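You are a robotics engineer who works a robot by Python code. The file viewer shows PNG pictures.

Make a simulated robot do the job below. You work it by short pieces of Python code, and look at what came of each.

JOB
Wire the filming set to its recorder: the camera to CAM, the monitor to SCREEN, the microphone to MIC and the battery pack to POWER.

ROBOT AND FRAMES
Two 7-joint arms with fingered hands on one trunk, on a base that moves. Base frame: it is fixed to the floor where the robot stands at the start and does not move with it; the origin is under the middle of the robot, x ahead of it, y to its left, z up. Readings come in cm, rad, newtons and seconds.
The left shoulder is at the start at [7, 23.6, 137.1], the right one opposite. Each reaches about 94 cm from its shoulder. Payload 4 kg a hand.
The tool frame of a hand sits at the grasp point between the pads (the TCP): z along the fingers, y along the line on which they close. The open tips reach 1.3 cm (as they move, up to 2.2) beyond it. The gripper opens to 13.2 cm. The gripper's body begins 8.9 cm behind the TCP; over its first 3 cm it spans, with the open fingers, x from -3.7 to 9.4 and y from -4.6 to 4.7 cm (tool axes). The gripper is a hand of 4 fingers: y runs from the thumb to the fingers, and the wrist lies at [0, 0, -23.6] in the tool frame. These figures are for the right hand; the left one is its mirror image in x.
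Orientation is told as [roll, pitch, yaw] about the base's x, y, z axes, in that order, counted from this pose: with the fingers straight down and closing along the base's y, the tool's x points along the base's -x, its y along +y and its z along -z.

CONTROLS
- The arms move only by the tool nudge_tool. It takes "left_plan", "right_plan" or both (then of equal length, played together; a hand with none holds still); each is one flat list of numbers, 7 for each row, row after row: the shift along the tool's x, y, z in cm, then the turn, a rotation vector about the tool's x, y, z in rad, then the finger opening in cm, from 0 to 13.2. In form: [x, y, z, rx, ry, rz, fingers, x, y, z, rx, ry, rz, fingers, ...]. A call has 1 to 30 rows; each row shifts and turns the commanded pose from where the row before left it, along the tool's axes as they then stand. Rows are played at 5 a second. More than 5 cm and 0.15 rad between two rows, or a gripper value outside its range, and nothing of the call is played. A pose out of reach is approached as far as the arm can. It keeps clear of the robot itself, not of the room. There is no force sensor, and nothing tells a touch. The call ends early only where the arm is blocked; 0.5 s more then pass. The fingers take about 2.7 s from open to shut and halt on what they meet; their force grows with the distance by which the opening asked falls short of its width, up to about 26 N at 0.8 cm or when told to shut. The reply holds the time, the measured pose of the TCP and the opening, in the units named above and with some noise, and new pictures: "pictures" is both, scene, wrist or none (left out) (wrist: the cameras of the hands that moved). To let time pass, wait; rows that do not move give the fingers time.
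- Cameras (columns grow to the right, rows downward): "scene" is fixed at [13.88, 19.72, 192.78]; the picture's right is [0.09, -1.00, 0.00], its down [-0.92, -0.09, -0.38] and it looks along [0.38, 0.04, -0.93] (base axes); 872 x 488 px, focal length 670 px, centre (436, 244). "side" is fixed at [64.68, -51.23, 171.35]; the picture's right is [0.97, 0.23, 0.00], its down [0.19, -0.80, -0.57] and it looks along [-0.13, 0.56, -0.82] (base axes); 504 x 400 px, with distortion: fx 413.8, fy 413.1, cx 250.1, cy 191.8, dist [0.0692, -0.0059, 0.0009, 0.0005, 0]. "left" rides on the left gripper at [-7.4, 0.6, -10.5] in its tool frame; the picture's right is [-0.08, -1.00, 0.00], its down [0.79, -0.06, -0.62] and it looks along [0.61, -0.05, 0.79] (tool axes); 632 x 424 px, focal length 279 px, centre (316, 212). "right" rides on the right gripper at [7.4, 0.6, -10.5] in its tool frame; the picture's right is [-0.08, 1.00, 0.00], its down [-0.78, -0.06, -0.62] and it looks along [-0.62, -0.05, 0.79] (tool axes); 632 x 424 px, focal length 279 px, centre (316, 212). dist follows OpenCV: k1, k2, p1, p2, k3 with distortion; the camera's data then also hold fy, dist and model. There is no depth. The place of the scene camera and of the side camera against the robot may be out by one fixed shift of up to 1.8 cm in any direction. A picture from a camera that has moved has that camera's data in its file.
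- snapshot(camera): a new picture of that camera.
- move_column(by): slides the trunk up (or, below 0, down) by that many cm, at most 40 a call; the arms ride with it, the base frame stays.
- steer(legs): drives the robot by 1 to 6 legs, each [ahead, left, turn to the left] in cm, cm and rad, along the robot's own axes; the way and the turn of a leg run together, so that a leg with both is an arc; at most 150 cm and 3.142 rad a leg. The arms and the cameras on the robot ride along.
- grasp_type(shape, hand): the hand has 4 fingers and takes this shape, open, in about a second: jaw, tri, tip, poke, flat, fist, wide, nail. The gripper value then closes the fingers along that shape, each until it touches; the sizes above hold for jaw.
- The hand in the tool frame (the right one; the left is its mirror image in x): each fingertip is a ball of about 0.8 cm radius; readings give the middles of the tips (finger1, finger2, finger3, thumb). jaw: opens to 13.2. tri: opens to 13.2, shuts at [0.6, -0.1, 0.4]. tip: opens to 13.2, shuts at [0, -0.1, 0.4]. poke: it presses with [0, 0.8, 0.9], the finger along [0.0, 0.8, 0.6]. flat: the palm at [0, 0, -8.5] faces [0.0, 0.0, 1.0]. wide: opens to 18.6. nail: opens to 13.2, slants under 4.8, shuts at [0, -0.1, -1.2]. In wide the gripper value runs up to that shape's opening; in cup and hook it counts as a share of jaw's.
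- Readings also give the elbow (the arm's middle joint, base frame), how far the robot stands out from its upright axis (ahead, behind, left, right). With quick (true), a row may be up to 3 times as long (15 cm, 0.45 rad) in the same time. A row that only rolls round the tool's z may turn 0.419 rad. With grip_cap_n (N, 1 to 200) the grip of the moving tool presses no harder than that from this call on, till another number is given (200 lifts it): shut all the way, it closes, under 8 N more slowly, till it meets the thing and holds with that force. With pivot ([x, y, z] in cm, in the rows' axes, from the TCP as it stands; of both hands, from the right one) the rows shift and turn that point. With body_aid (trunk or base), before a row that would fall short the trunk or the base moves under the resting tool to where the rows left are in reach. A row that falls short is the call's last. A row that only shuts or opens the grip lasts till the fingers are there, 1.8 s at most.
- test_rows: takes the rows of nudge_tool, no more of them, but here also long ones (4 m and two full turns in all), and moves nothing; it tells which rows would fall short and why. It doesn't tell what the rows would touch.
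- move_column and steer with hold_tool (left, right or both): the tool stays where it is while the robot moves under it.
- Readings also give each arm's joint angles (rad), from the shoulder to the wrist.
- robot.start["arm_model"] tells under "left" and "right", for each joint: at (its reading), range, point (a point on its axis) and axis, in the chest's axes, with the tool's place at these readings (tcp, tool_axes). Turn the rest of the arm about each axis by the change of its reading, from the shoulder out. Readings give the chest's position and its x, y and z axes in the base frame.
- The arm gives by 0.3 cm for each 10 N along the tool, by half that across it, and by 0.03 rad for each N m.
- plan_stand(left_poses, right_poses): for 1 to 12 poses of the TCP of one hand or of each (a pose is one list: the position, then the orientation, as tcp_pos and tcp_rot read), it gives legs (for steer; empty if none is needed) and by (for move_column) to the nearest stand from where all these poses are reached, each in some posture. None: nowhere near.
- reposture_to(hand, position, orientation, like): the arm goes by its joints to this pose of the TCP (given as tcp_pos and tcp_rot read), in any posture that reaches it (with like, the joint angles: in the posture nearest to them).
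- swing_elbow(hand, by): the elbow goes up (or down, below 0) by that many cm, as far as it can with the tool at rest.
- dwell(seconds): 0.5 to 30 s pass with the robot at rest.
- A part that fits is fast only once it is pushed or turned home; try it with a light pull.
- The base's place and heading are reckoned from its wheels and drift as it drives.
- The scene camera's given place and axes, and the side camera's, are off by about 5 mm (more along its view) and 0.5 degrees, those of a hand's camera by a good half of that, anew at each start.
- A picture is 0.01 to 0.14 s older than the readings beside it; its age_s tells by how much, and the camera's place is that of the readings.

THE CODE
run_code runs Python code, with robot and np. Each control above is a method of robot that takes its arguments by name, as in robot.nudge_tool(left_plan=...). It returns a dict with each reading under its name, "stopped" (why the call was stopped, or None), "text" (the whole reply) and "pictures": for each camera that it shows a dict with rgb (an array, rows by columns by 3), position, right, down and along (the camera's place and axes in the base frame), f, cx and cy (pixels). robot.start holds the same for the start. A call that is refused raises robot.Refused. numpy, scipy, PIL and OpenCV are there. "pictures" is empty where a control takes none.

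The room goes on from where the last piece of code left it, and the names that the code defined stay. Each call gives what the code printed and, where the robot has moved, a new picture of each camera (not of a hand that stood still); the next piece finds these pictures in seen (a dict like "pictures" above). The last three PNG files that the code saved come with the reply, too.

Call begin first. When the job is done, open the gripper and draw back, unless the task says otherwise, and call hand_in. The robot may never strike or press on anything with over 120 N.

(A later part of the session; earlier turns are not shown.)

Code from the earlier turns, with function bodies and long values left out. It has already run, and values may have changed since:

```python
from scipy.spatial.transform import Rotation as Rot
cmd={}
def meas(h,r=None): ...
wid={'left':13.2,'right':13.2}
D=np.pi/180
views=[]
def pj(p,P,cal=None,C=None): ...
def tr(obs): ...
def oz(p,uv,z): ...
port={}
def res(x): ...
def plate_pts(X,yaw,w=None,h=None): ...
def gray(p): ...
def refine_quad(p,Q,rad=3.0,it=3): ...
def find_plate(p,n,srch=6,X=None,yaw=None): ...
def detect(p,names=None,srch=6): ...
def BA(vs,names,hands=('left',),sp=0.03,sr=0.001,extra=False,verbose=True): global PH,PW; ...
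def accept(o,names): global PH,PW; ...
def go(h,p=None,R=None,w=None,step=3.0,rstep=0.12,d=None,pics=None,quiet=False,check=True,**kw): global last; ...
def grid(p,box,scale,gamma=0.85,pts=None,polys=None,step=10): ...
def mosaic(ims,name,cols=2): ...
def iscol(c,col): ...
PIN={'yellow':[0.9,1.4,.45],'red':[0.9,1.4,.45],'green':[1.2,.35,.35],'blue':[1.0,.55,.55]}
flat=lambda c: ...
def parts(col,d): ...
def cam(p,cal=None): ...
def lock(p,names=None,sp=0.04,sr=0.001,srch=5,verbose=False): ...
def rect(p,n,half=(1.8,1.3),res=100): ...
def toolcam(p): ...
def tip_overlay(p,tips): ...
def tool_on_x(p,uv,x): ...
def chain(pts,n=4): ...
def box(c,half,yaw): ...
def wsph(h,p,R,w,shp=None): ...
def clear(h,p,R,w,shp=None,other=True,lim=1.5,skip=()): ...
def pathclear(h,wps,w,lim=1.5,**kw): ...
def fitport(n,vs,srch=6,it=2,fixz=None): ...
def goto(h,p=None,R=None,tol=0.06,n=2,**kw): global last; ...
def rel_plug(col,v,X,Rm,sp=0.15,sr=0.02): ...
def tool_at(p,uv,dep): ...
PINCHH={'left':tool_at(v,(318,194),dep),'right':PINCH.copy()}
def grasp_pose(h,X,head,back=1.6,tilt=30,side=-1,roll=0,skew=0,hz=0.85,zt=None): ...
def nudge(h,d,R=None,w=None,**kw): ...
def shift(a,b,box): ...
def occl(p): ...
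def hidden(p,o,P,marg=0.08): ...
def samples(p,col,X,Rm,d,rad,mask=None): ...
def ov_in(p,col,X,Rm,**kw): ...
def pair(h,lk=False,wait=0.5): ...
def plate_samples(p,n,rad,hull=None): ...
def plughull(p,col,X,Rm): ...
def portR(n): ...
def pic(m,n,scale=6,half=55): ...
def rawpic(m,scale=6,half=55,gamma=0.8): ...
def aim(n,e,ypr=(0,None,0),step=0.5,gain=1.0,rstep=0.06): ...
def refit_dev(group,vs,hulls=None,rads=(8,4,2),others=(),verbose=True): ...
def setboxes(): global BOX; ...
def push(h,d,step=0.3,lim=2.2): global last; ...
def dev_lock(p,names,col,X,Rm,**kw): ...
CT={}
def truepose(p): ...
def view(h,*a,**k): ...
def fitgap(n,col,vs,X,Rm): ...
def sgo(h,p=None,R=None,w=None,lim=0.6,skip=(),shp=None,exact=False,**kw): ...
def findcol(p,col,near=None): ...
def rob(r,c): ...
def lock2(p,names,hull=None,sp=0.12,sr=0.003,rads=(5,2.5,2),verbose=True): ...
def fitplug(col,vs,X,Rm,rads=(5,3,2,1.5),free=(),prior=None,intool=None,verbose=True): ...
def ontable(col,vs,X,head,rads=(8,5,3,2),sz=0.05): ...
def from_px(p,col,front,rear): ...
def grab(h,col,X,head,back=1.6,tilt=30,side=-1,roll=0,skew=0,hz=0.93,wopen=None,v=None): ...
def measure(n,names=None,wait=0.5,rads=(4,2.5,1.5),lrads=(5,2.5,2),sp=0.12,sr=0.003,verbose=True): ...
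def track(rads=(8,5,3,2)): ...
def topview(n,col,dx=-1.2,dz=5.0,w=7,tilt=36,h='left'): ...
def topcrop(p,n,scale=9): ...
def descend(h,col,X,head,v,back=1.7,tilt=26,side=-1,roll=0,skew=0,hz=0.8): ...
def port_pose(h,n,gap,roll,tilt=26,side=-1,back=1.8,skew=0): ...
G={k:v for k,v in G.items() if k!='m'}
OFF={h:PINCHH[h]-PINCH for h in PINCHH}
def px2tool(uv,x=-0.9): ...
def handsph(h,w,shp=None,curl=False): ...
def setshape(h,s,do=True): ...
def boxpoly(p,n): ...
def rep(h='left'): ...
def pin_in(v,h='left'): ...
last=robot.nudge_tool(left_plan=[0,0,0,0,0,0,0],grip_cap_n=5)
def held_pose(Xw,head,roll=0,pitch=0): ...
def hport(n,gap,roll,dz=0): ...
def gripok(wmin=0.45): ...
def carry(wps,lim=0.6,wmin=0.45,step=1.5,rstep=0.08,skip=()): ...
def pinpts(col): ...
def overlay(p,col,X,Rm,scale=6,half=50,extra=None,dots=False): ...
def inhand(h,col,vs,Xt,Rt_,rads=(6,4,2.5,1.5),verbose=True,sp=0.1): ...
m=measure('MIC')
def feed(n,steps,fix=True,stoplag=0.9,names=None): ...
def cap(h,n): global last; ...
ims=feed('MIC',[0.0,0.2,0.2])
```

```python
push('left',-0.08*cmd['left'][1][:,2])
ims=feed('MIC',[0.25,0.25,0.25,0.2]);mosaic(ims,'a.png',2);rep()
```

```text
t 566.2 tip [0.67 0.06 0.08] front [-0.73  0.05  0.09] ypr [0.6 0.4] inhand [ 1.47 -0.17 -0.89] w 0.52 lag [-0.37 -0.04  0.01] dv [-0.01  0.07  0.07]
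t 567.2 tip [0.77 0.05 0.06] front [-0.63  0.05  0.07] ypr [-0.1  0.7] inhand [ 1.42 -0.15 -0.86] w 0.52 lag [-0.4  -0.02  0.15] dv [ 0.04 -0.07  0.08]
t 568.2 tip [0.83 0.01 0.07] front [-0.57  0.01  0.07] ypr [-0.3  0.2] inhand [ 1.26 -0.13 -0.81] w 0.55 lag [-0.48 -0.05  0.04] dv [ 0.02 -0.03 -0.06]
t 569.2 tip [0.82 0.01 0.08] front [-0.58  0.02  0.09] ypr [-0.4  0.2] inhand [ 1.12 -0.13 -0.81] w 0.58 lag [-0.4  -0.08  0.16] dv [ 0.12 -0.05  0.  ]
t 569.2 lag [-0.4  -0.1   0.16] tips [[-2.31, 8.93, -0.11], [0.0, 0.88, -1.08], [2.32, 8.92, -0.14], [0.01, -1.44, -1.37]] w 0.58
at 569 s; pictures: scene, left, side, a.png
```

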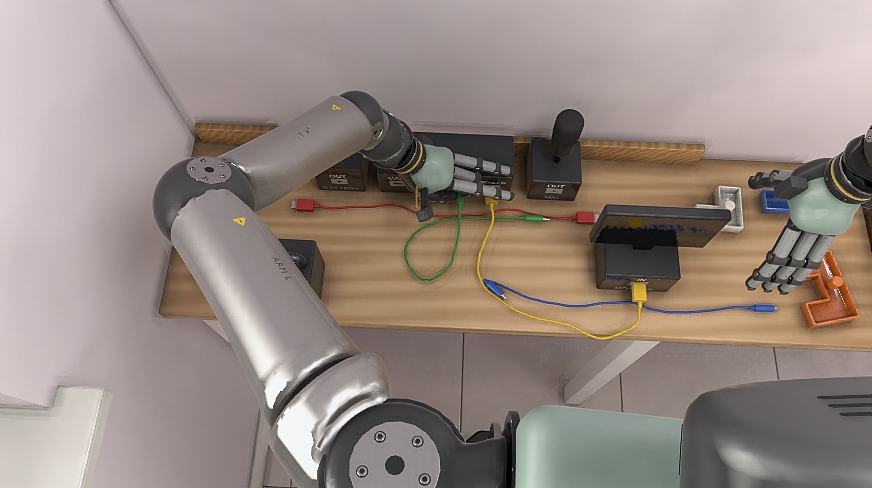

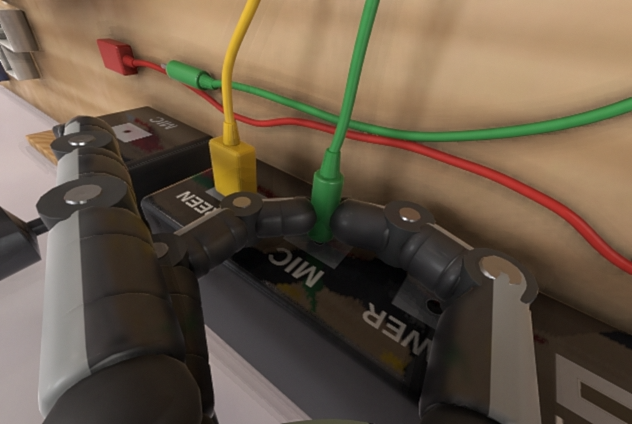

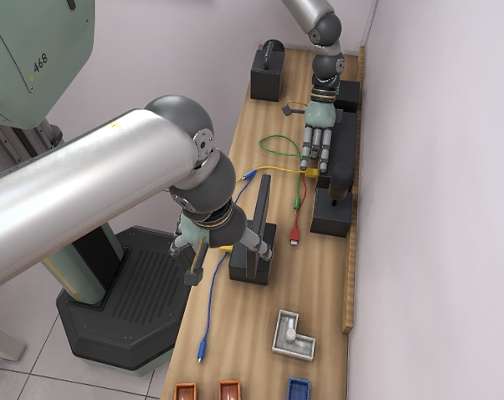

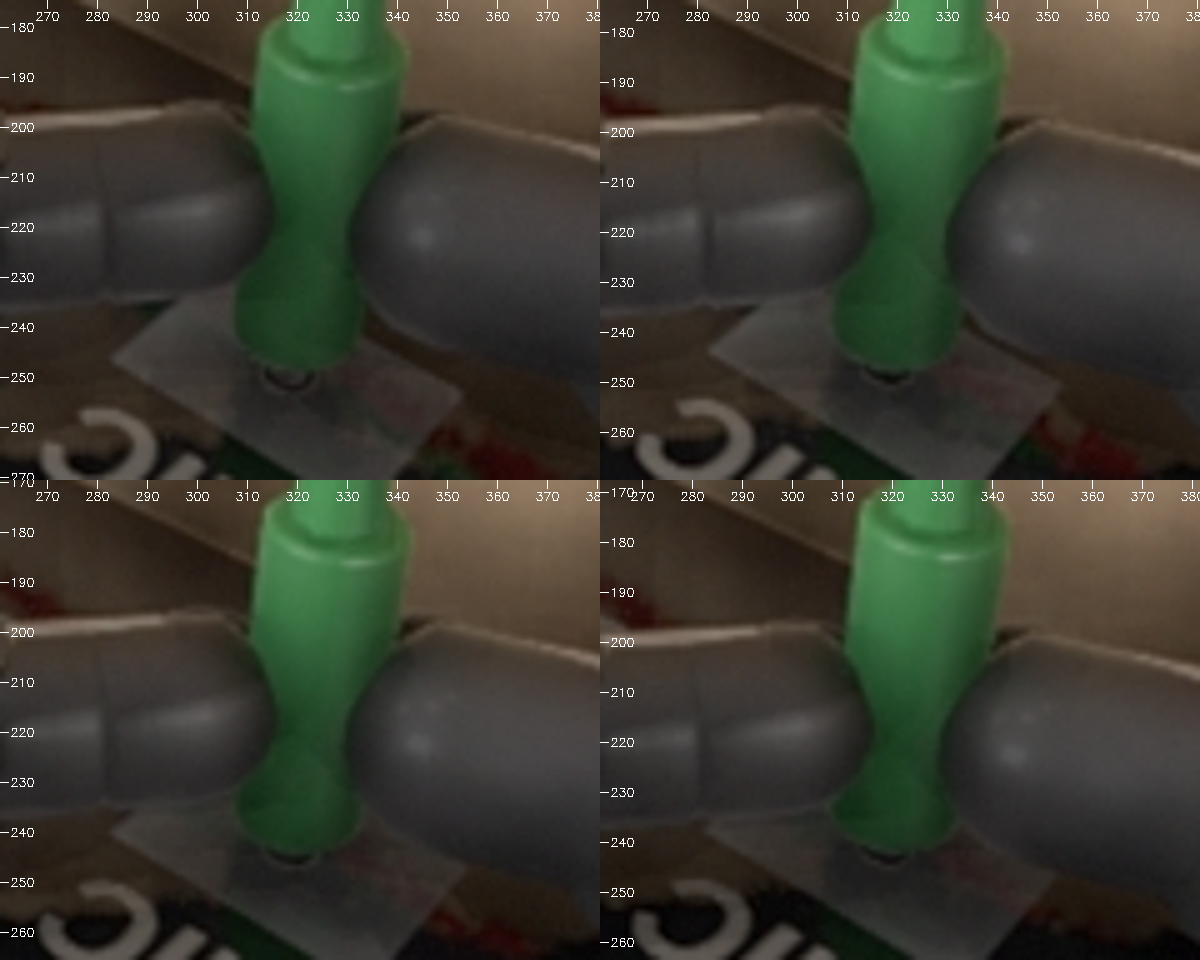

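```python
Rp=portR('MIC');m=G['m'];print('pinch',m['pinch'])
push('left',Rp@[-0.4,0,0]);go('left',w=1.8,quiet=True,grip_cap_n=200)
def look(n,names=None,h='left',wait=0.5,X=None,col=None):
    p=view(h,lk=False,wait=wait);col=col or G['col']
    hull=plughull(p,col,port[n]-portR(n)[:,0]*0.3,portR(n))
    lock2(p,names or G['names'],hull,verbose=False);t,R=truepose(p);p['pinch']=portR(n).T@(t+R@PINCHH[h]-port[n]);return p
p=look('MIC');print(p['pinch'])
tgt=np.array([-0.57-3.03-0.85,0,0])+Rp.T@cmd['left'][1][:,2]*0.15
push('left',Rp@(tgt-p['pinch']),step=0.6)
p=look('MIC');print(p['pinch'],tgt)
Xp,Rm,_=fitplug('green',[p],port['MIC']+Rp@[-0.57,0,0],Rp,prior=lambda a,b:(Rp.T@(a+b[:,0]*0.6-port['MIC']))[1:]/0.01)
print(Rp.T@(Xp-port['MIC']))
mosaic([overlay(p,'green',Xp,Rm,scale=6,half=60),grid(p,(260,190,380,320),6,gamma=0.6)],'a.png')
```

```text
pinch [-1.56 -0.11  0.11]
[-1.35 -0.2   0.09]
[-4.54 -0.03 -0.05] [-4.45 -0.09 -0.12]
green X [65.9  20.65 88.9 ] ypr [ 1.07  3.21 -0.06] n [95] med|r| 0.31 
[-0.59  0.03  0.05]
at 574 s; pictures: scene, left, side, a.png
```

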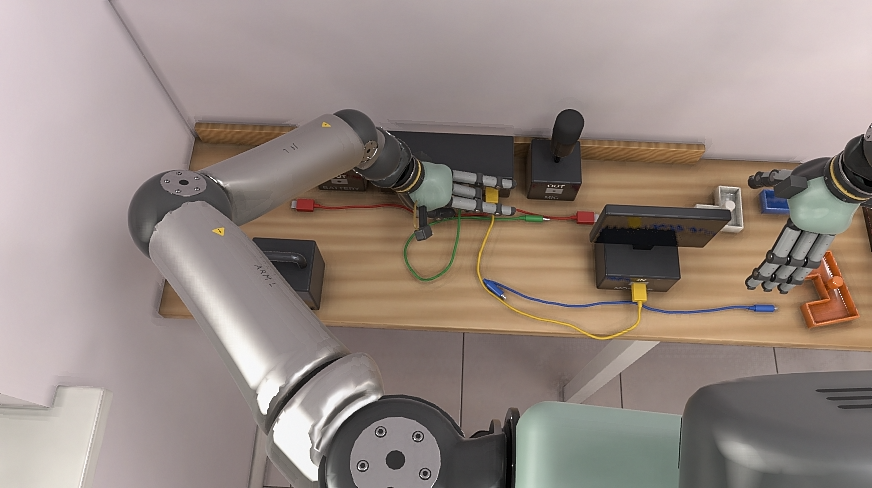

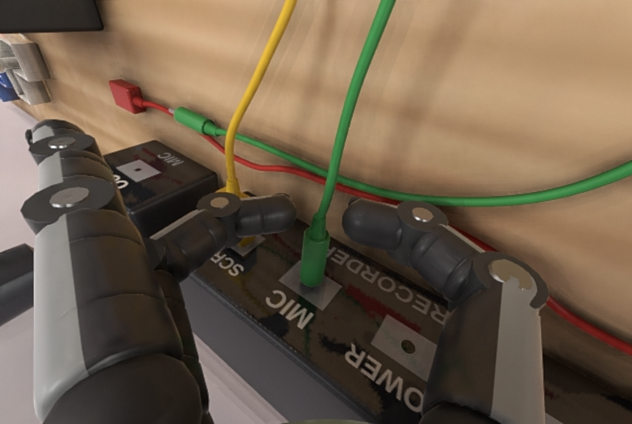

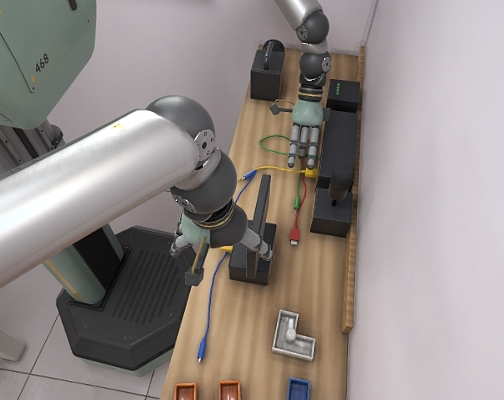

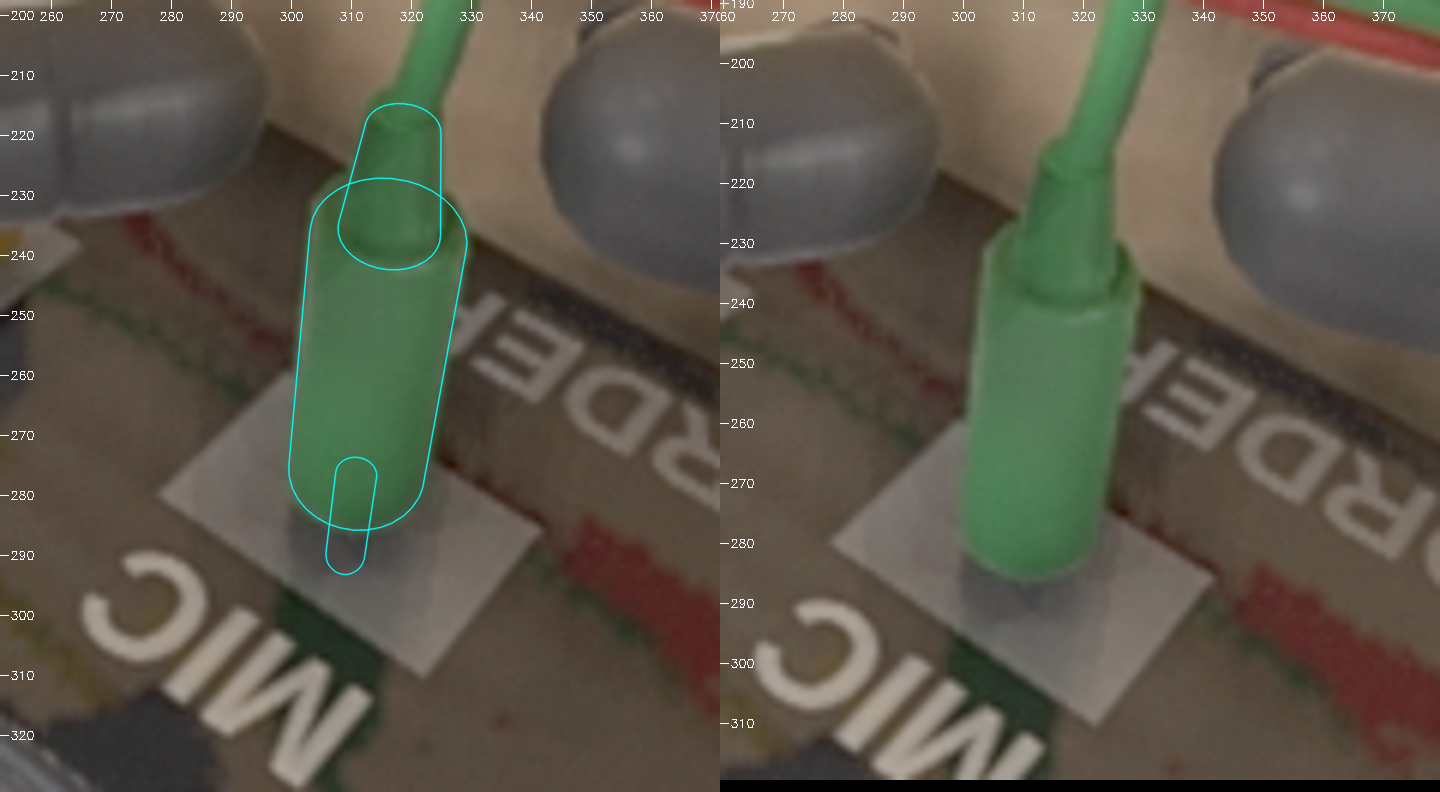

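```python
def gapfit(p,n,col,g0):
    Rp=portR(n);X,e=fitgap(n,col,[p],port[n]+Rp@[-g0,0,0],Rp);p['Xg']=X;return -e[0]
def rearpush(n,steps,g0,h='left',stoplag=1.0,names=None):
    ims=[];Rp=portR(n);g=g0
    for s in steps:
        push(h,Rp@[s,0,0]);p=look(n,names,h);g=gapfit(p,n,G['col'],g);lag=Rp.T@(meas(h)[0]-cmd[h][0])
        print('t %.1f gap %.2f'%(last['time_s'],g),'pinch',p['pinch'],'lag',lag,'w',last[h+'_width'],'dv',p.get('dv',np.zeros(3))[:3])
        c=pj(p,port[n]-Rp[:,0]*2)[0];ims.append(grid(p,(c[0]-55,c[1]-55,c[0]+55,c[1]+55),5,gamma=0.65))
        if lag[0]<-stoplag: break
    return ims,g
go('left',w=0.45,quiet=True)
ims,g=rearpush('MIC',[0.3,0.25,0.25,0.25,0.25,0.25],0.59,stoplag=0.8);mosaic(ims,'a.png',3)
```

```text
t 576.7 gap 0.46 pinch [-4.24  0.   -0.02] lag [0.13 0.05 0.11] w 0.55 dv [-0.06  0.02  0.03]
t 577.8 gap 0.47 pinch [-3.96 -0.01 -0.02] lag [-0.   -0.16  0.33] w 0.53 dv [-0.08 -0.08  0.03]
t 578.8 gap 0.48 pinch [-3.82  0.03 -0.01] lag [-0.09 -0.04  0.15] w 0.46 dv [-0.03  0.07  0.02]
t 579.6 gap 0.50 pinch [-3.67 -0.02 -0.1 ] lag [-0.07  0.01  0.08] w 0.58 dv [-0.2   0.04  0.07]
t 580.8 gap 0.52 pinch [-3.48 -0.02 -0.07] lag [-0.32 -0.06  0.07] w 0.58 dv [0.01 0.08 0.02]
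t 581.9 gap 0.53 pinch [-3.25  0.   -0.03] lag [-0.28 -0.02  0.13] w 0.5 dv [-0.11 -0.02  0.1 ]
at 582 s; pictures: scene, left, side, a.png
```

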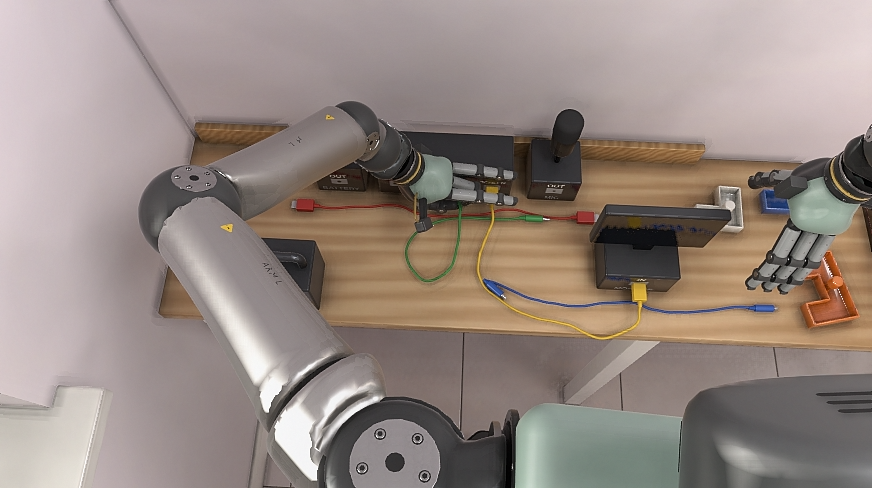

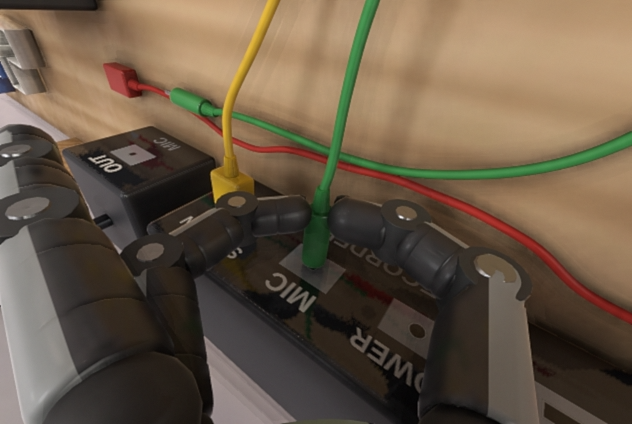

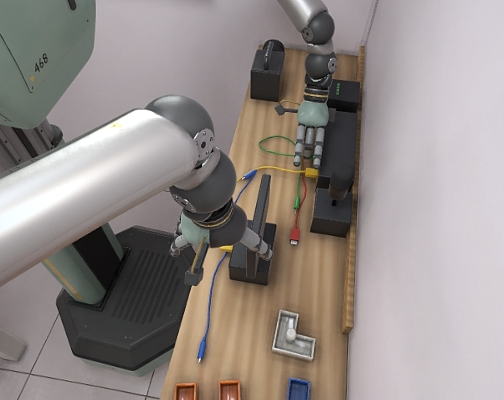

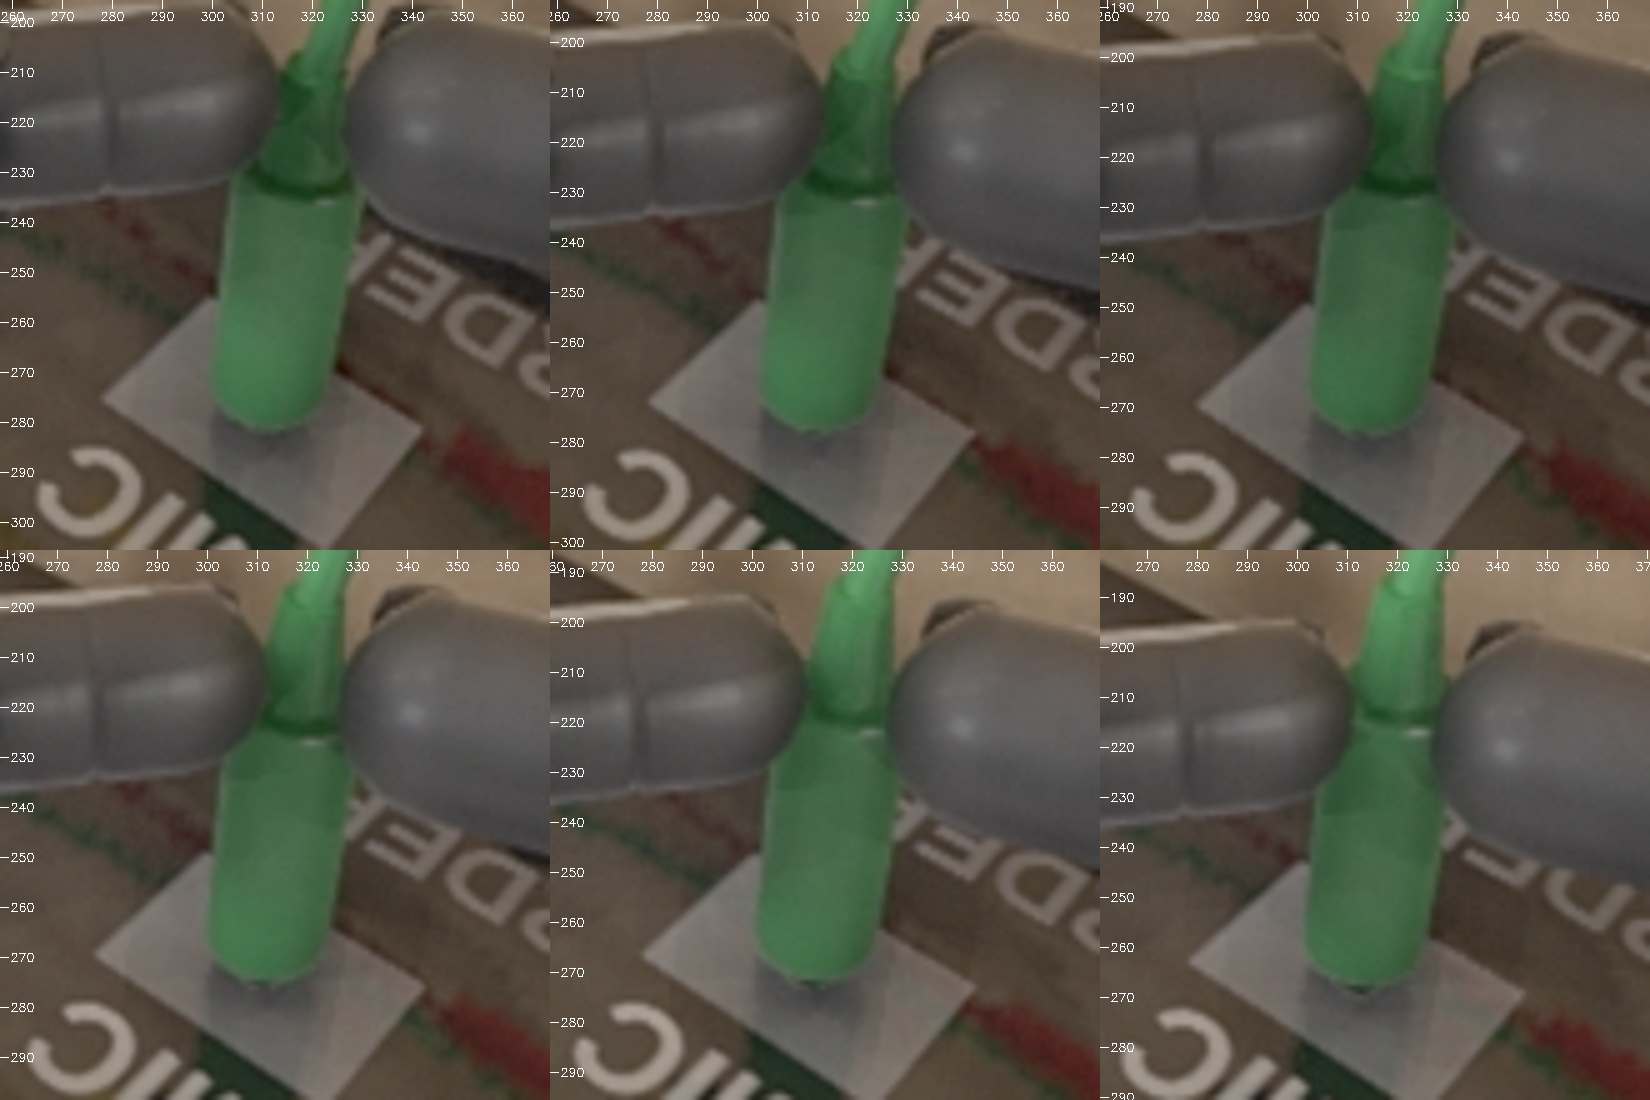

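```python
go('left',w=1.7,quiet=True);zt=cmd['left'][1][:,2].copy()
p=look('MIC');print(p['pinch'],gapfit(p,'MIC','green',0.5))
push('left',Rp@([-2.7,0,0]-p['pinch'])+0.6*zt,step=0.5)
print(clear('left',*cmd['left'],1.0,shp='held',lim=1.0))
p=look('MIC');print(p['pinch'],(Rp@p['pinch'])@zt,gapfit(p,'MIC','green',0.5))
go('left',w=0,quiet=True,grip_cap_n=5);p=look('MIC',wait=1.0);rep();print(p['pinch'],(Rp@p['pinch'])@zt,gapfit(p,'MIC','green',0.5))
print(CT['left'])
mosaic([grid(p,(260,170,380,300),6,gamma=0.6)],'a.png',1)
```

```text
[-3.01  0.    0.01] 0.5041483637288213
[(-0.25, 'rec', 'f3'), (0.55, 'rec', 'palm'), (0.83, 'pSCR', 'f2'), (0.85, 'table', 'th')]
[-2.67 -0.36 -0.54] 0.6255076233068906 0.5325193396175928
t 587.0 lag [-0.09 -0.07  0.09] tips [[-2.31, 8.53, 0.09], [-0.1, 1.11, -1.13], [2.29, 8.88, -0.18], [-0.01, -1.39, -1.3]] w 0.86
[-2.73 -0.38 -0.45] 0.5702364271998138 0.4297341579210301
(array([ -7.26,   0.73, -10.04]), array([[-0.08,  0.79,  0.61],
       [-1.  , -0.06, -0.05],
       [ 0.  , -0.62,  0.79]]))
at 587 s; pictures: scene, left, side, a.png
```

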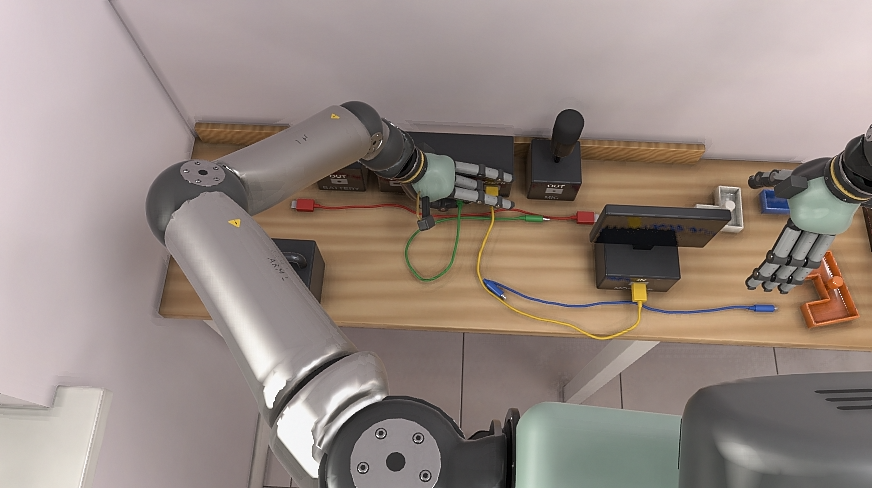

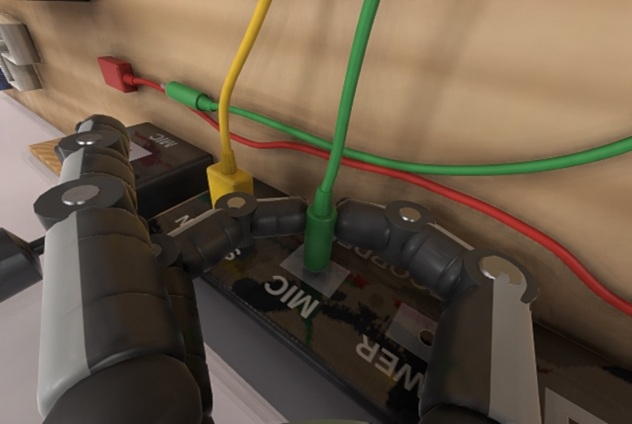

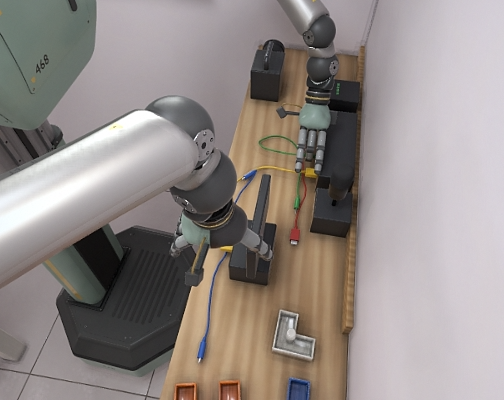

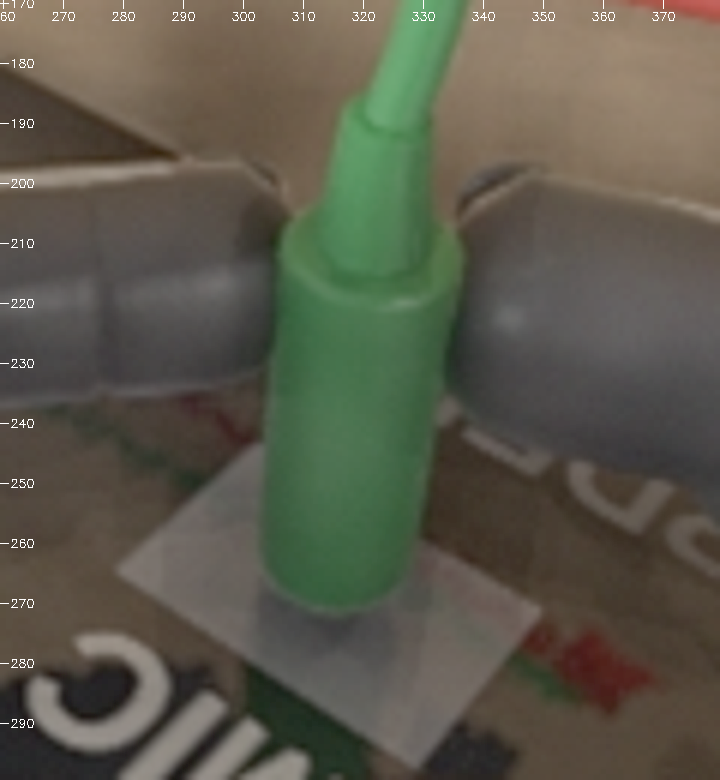

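```python
OFF['left']=np.array([-0.08,0.09,0.08]);setshape('left','nail',False)
go('left',w=1.5,quiet=True);p=look('MIC');print(p['pinch'])
push('left',Rp@([-2.75,0,0]-p['pinch']),step=0.5)
p=look('MIC');print(p['pinch'],clear('left',cmd['left'][0]+Rp@[0.6,0,0],cmd['left'][1],1.0,shp='held',lim=1.0))
go('left',w=0,quiet=True,grip_cap_n=20)
ims,g=rearpush('MIC',[0.0,0.25,0.25,0.25,0.25,0.2],0.5,stoplag=0.8);mosaic(ims,'a.png',3)
```

```text
[-2.96 -0.1  -0.19]
[-2.7  -0.04 -0.07] [(0.23, 'rec', 'f3'), (0.88, 'rec', 'th'), (0.89, 'rec', 'palm'), (0.98, 'rec', 'f2')]
t 592.5 gap 0.36 pinch [-2.71 -0.1  -0.06] lag [ 0.05 -0.09  0.09] w 0.67 dv [-0.08  0.04 -0.07]
t 593.5 gap 0.38 pinch [-2.69 -0.1  -0.06] lag [-0.17 -0.09  0.08] w 0.67 dv [-0.09  0.04 -0.06]
t 594.4 gap 0.37 pinch [-2.66 -0.1  -0.05] lag [-0.4  -0.09  0.09] w 0.67 dv [ 0.   -0.03  0.01]
t 595.4 gap 0.36 pinch [-2.62 -0.09 -0.05] lag [-0.72  0.01  0.14] w 0.67 dv [-0.01 -0.03  0.01]
t 596.3 gap 0.34 pinch [-2.55 -0.11 -0.09] lag [-0.85 -0.05  0.24] w 0.67 dv [-0.12 -0.04  0.17]
at 596 s; pictures: scene, left, side, a.png
```

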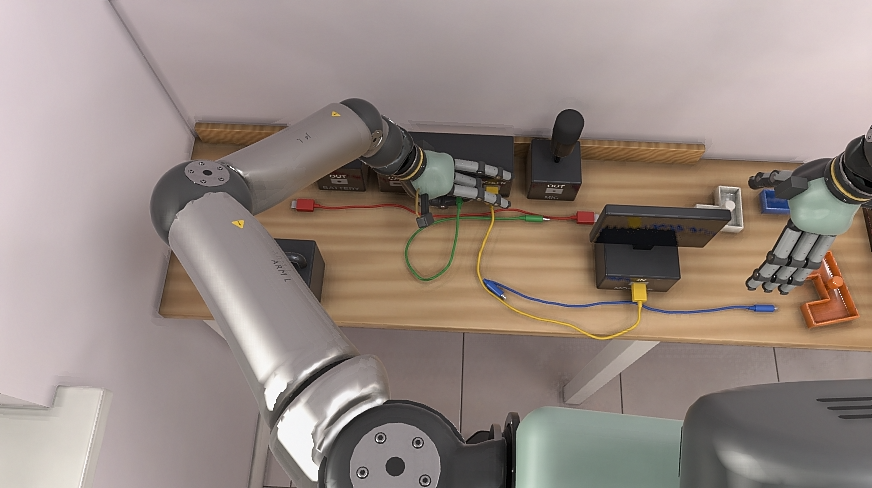

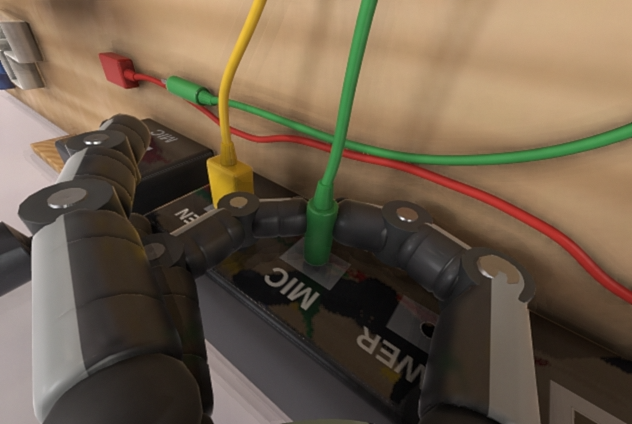

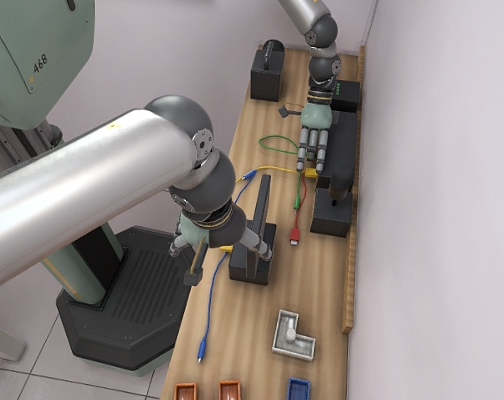

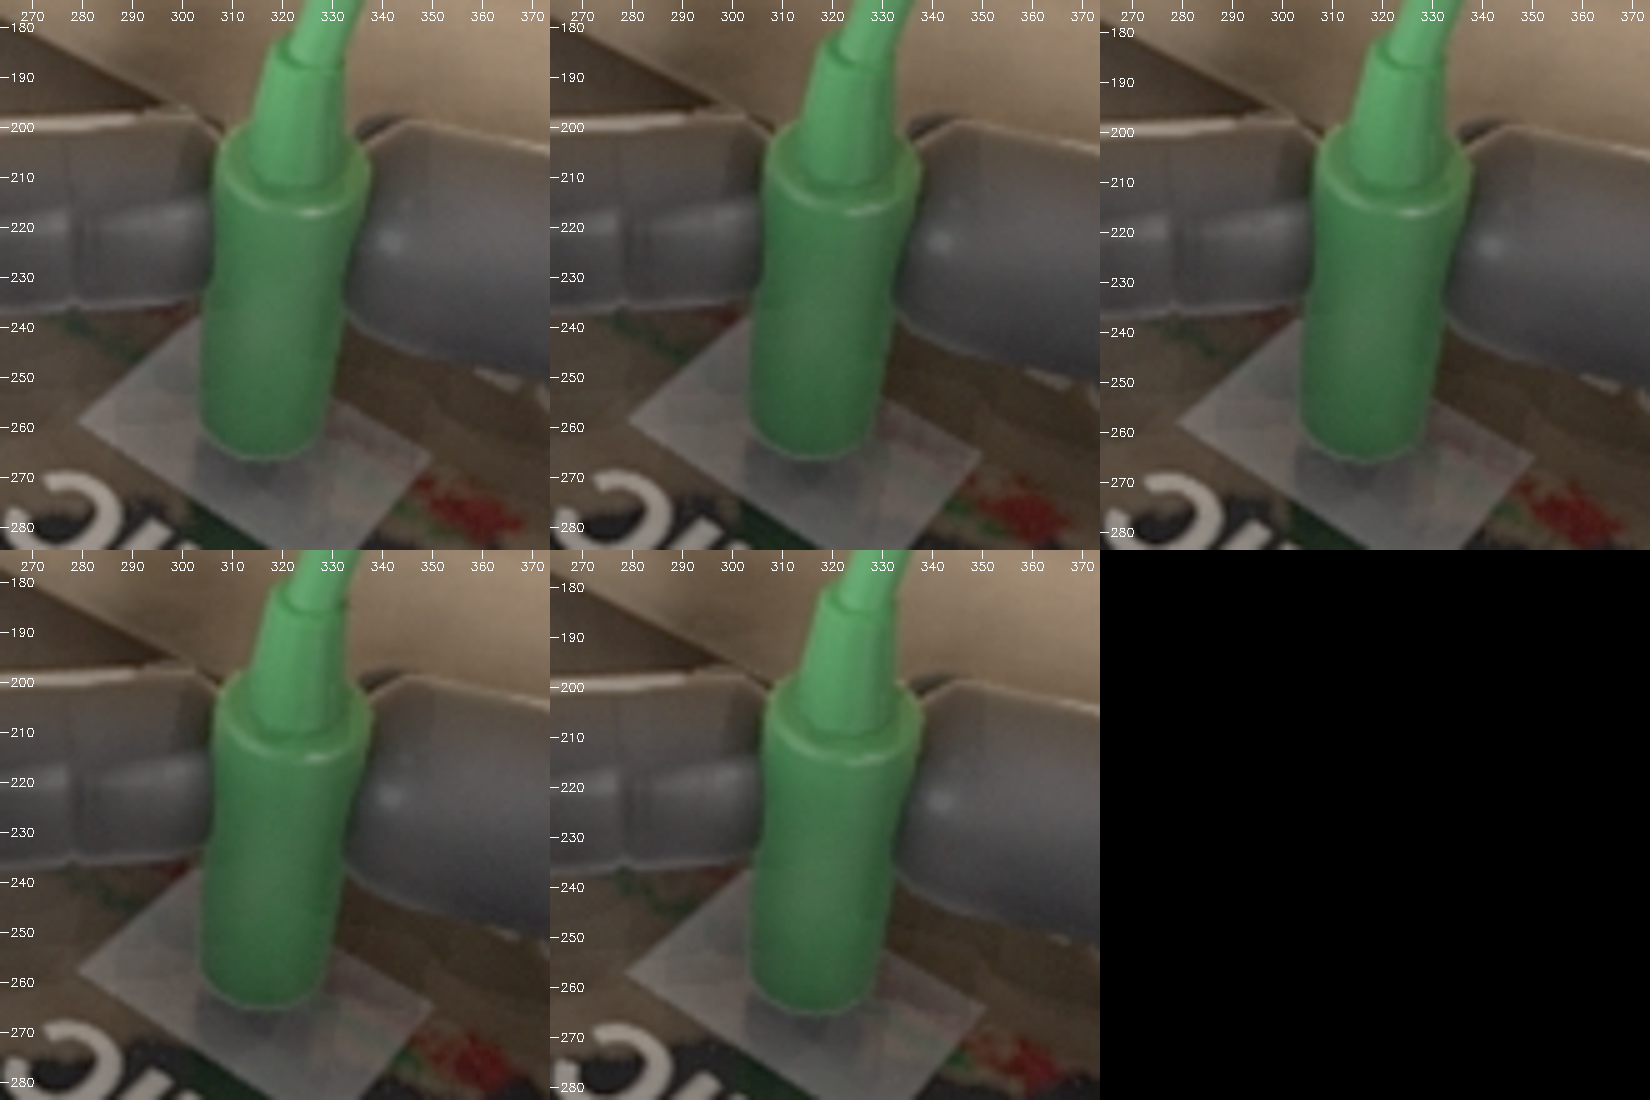

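```python
rep();t,R=truepose(views[-1])
for q in last['left_fingertips']: print(Rp.T@(t+R@(np.array(q)+OFF['left'])-port['MIC']))
push('left',Rp@[-0.85,0,0]);p=look('MIC');rep();print(p['pinch'],gapfit(p,'MIC','green',0.4))
t,R=truepose(p)
for q in last['left_fingertips']: print(Rp.T@(t+R@(np.array(q)+OFF['left'])-port['MIC']))
ps=robot.snapshot(camera='scene')['pictures']['scene']; pd=robot.snapshot(camera='side')['pictures']['side']
mosaic([grid(ps,(420,150,540,240),7,step=0),grid(pd,(275,110,355,200),7,step=0)],'a.png')
```

```text
t 596.3 lag [-0.84 -0.09  0.24] tips [[-2.28, 7.8, 0.27], [0.03, 1.08, -1.24], [2.27, 8.85, -0.2], [0.08, -1.29, -1.43]] w 0.67
[-4.72 -7.43  3.34]
[-2.5  -1.06  0.65]
[-0.16 -7.95  4.32]
[-2.48  0.98 -0.57]
t 597.8 lag [-0.11 -0.14  0.16] tips [[-2.28, 7.8, 0.27], [0.03, 1.08, -1.24], [2.27, 8.85, -0.2], [-0.06, -1.32, -1.3]] w 0.66
[-2.63 -0.1  -0.05] 0.3270338399703768
[-4.78 -7.43  3.35]
[-2.58 -1.04  0.68]
[-0.22 -7.94  4.33]
[-2.71  0.94 -0.66]
at 598 s; pictures: scene, side, a.png
```

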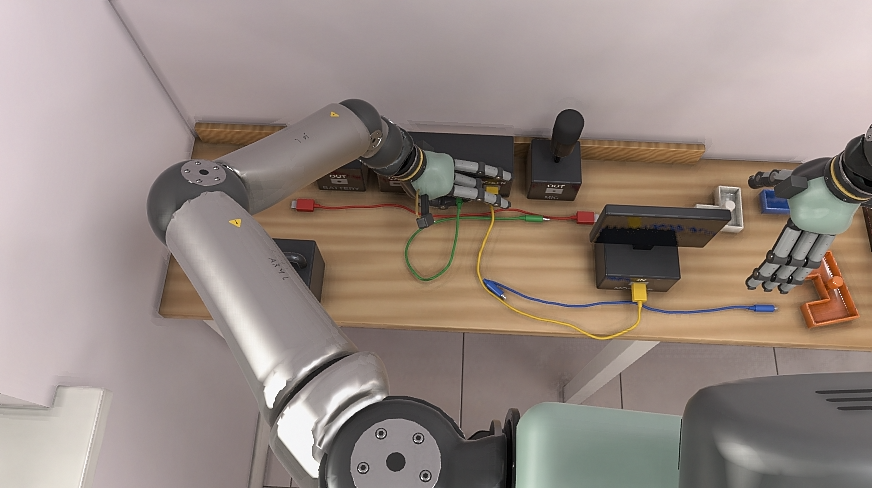

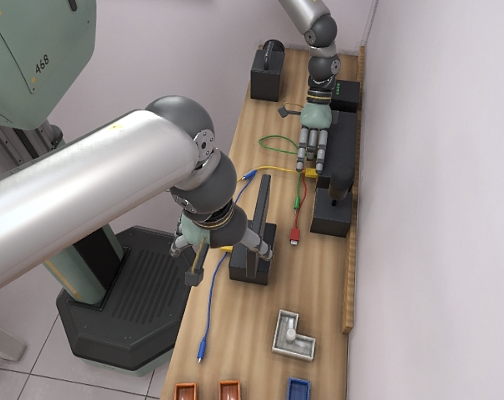

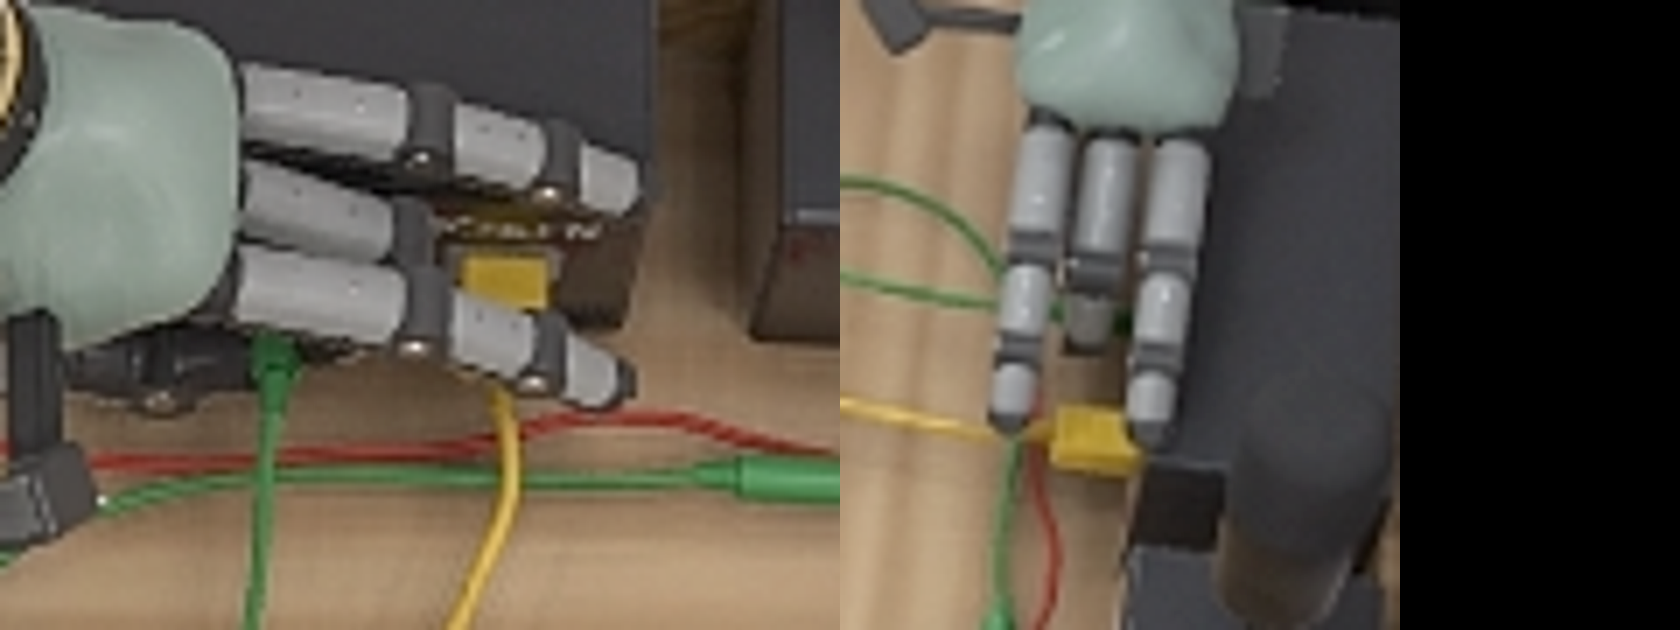

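```python
def pivfit(p,n,col,g0,verbose=True):
    Rp=portR(n);L=PIN[col][0]
    X,Rm,_=fitplug(col,[p],port[n]+Rp@[-g0,0,0],Rp,rads=(6,4,2.5,1.5),prior=lambda a,b:(Rp.T@(a+b[:,0]*(g0+L)/2-port[n]))[1:]/0.004,verbose=False)
    e=Rp.T@(X-port[n]);y=Rot.from_matrix(Rp.T@Rm).as_euler('ZYX')/D
    if verbose: print('front',e,'yaw,pitch',y[:2],'rear',Rp.T@(X-Rm[:,0]*2.7-port[n]),'n',len(p['ss']))
    return X,Rm
vv=[v for v in views[-22:] if 'pinch' in v];ims=[]
for v in vv:
    v.pop('sph',None);print(np.round(v['pinch'],2),'w',v['st']['left'][1],end=' ');X,Rm=pivfit(v,'MIC','green',0.5)
    ims.append(overlay(v,'green',X,Rm,scale=5,half=55,dots=True))
mosaic([ims[i] for i in (1,7,8,9,12,-1)],'a.png',3)
```

```text
[-1.35 -0.2   0.09] w 1.85 front [-0.57  0.04  0.06] yaw,pitch [-1.6   3.53] rear [-3.26  0.11  0.22] n 128
[-4.54 -0.03 -0.05] w 1.85 front [-0.65  0.05  0.08] yaw,pitch [-2.62  4.73] rear [-3.34  0.17  0.3 ] n 92
[-4.24  0.   -0.02] w 0.55 front [-0.71  0.08  0.12] yaw,pitch [-4.59  7.24] rear [-3.38  0.29  0.46] n 78
[-3.96 -0.01 -0.02] w 0.53 front [-0.7   0.07  0.11] yaw,pitch [-4.18  7.06] rear [-3.38  0.27  0.45] n 74
[-3.82  0.03 -0.01] w 0.46 front [-0.74  0.09  0.13] yaw,pitch [-5.07  8.39] rear [-3.4   0.32  0.53] n 72
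[-3.67 -0.02 -0.1 ] w 0.58 front [-0.73  0.07  0.11] yaw,pitch [-4.02  7.03] rear [-3.4   0.26  0.45] n 72
[-3.48 -0.02 -0.07] w 0.58 front [-0.68  0.05  0.09] yaw,pitch [-2.89  5.37] rear [-3.37  0.19  0.34] n 76
[-3.25  0.   -0.03] w 0.5 front [-0.66  0.05  0.07] yaw,pitch [-2.55  4.34] rear [-3.35  0.17  0.27] n 71
[-3.01  0.    0.01] w 1.65 front [-0.57  0.03  0.04] yaw,pitch [-1.11  2.1 ] rear [-3.27  0.08  0.13] n 111
[-2.67 -0.36 -0.54] w 1.65 front [-0.6   0.03  0.04] yaw,pitch [-1.23  2.08] rear [-3.3   0.09  0.13] n 117
[-2.73 -0.38 -0.45] w 0.86 front [-0.55  0.02  0.05] yaw,pitch [-0.87  3.  ] rear [-3.24  0.06  0.19] n 109
[-2.96 -0.1  -0.19] w 1.41 front [-0.62  0.04  0.07] yaw,pitch [-1.92  3.87] rear [-3.31  0.13  0.25] n 114
[-2.7  -0.04 -0.07] w 1.51 front [-0.61  0.03  0.06] yaw,pitch [-1.62  3.57] rear [-3.3   0.11  0.23] n 116
[-2.71 -0.1  -0.06] w 0.67 front [-0.52  0.04  0.07] yaw,pitch [-2.11  4.38] rear [-3.22  0.14  0.28] n 96
[-2.69 -0.1  -0.06] w 0.67 front [-0.54  0.05  0.08] yaw,pitch [-2.34  4.85] rear [-3.23  0.16  0.31] n 94
[-2.66 -0.1  -0.05] w 0.67 front [-0.55  0.05  0.09] yaw,pitch [-2.5   5.13] rear [-3.23  0.17  0.33] n 94
[-2.62 -0.09 -0.05] w 0.67 front [-0.56  0.05  0.09] yaw,pitch [-2.61  5.31] rear [-3.24  0.18  0.34] n 96
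[-2.55 -0.11 -0.09] w 0.67 front [-0.48  0.04  0.07] yaw,pitch [-2.06  4.28] rear [-3.17  0.14  0.27] n 106
[-2.63 -0.1  -0.05] w 0.66 front [-0.5   0.05  0.09] yaw,pitch [-2.62  5.4 ] rear [-3.19  0.18  0.34] n 93
at 598 s; pictures: a.png
```

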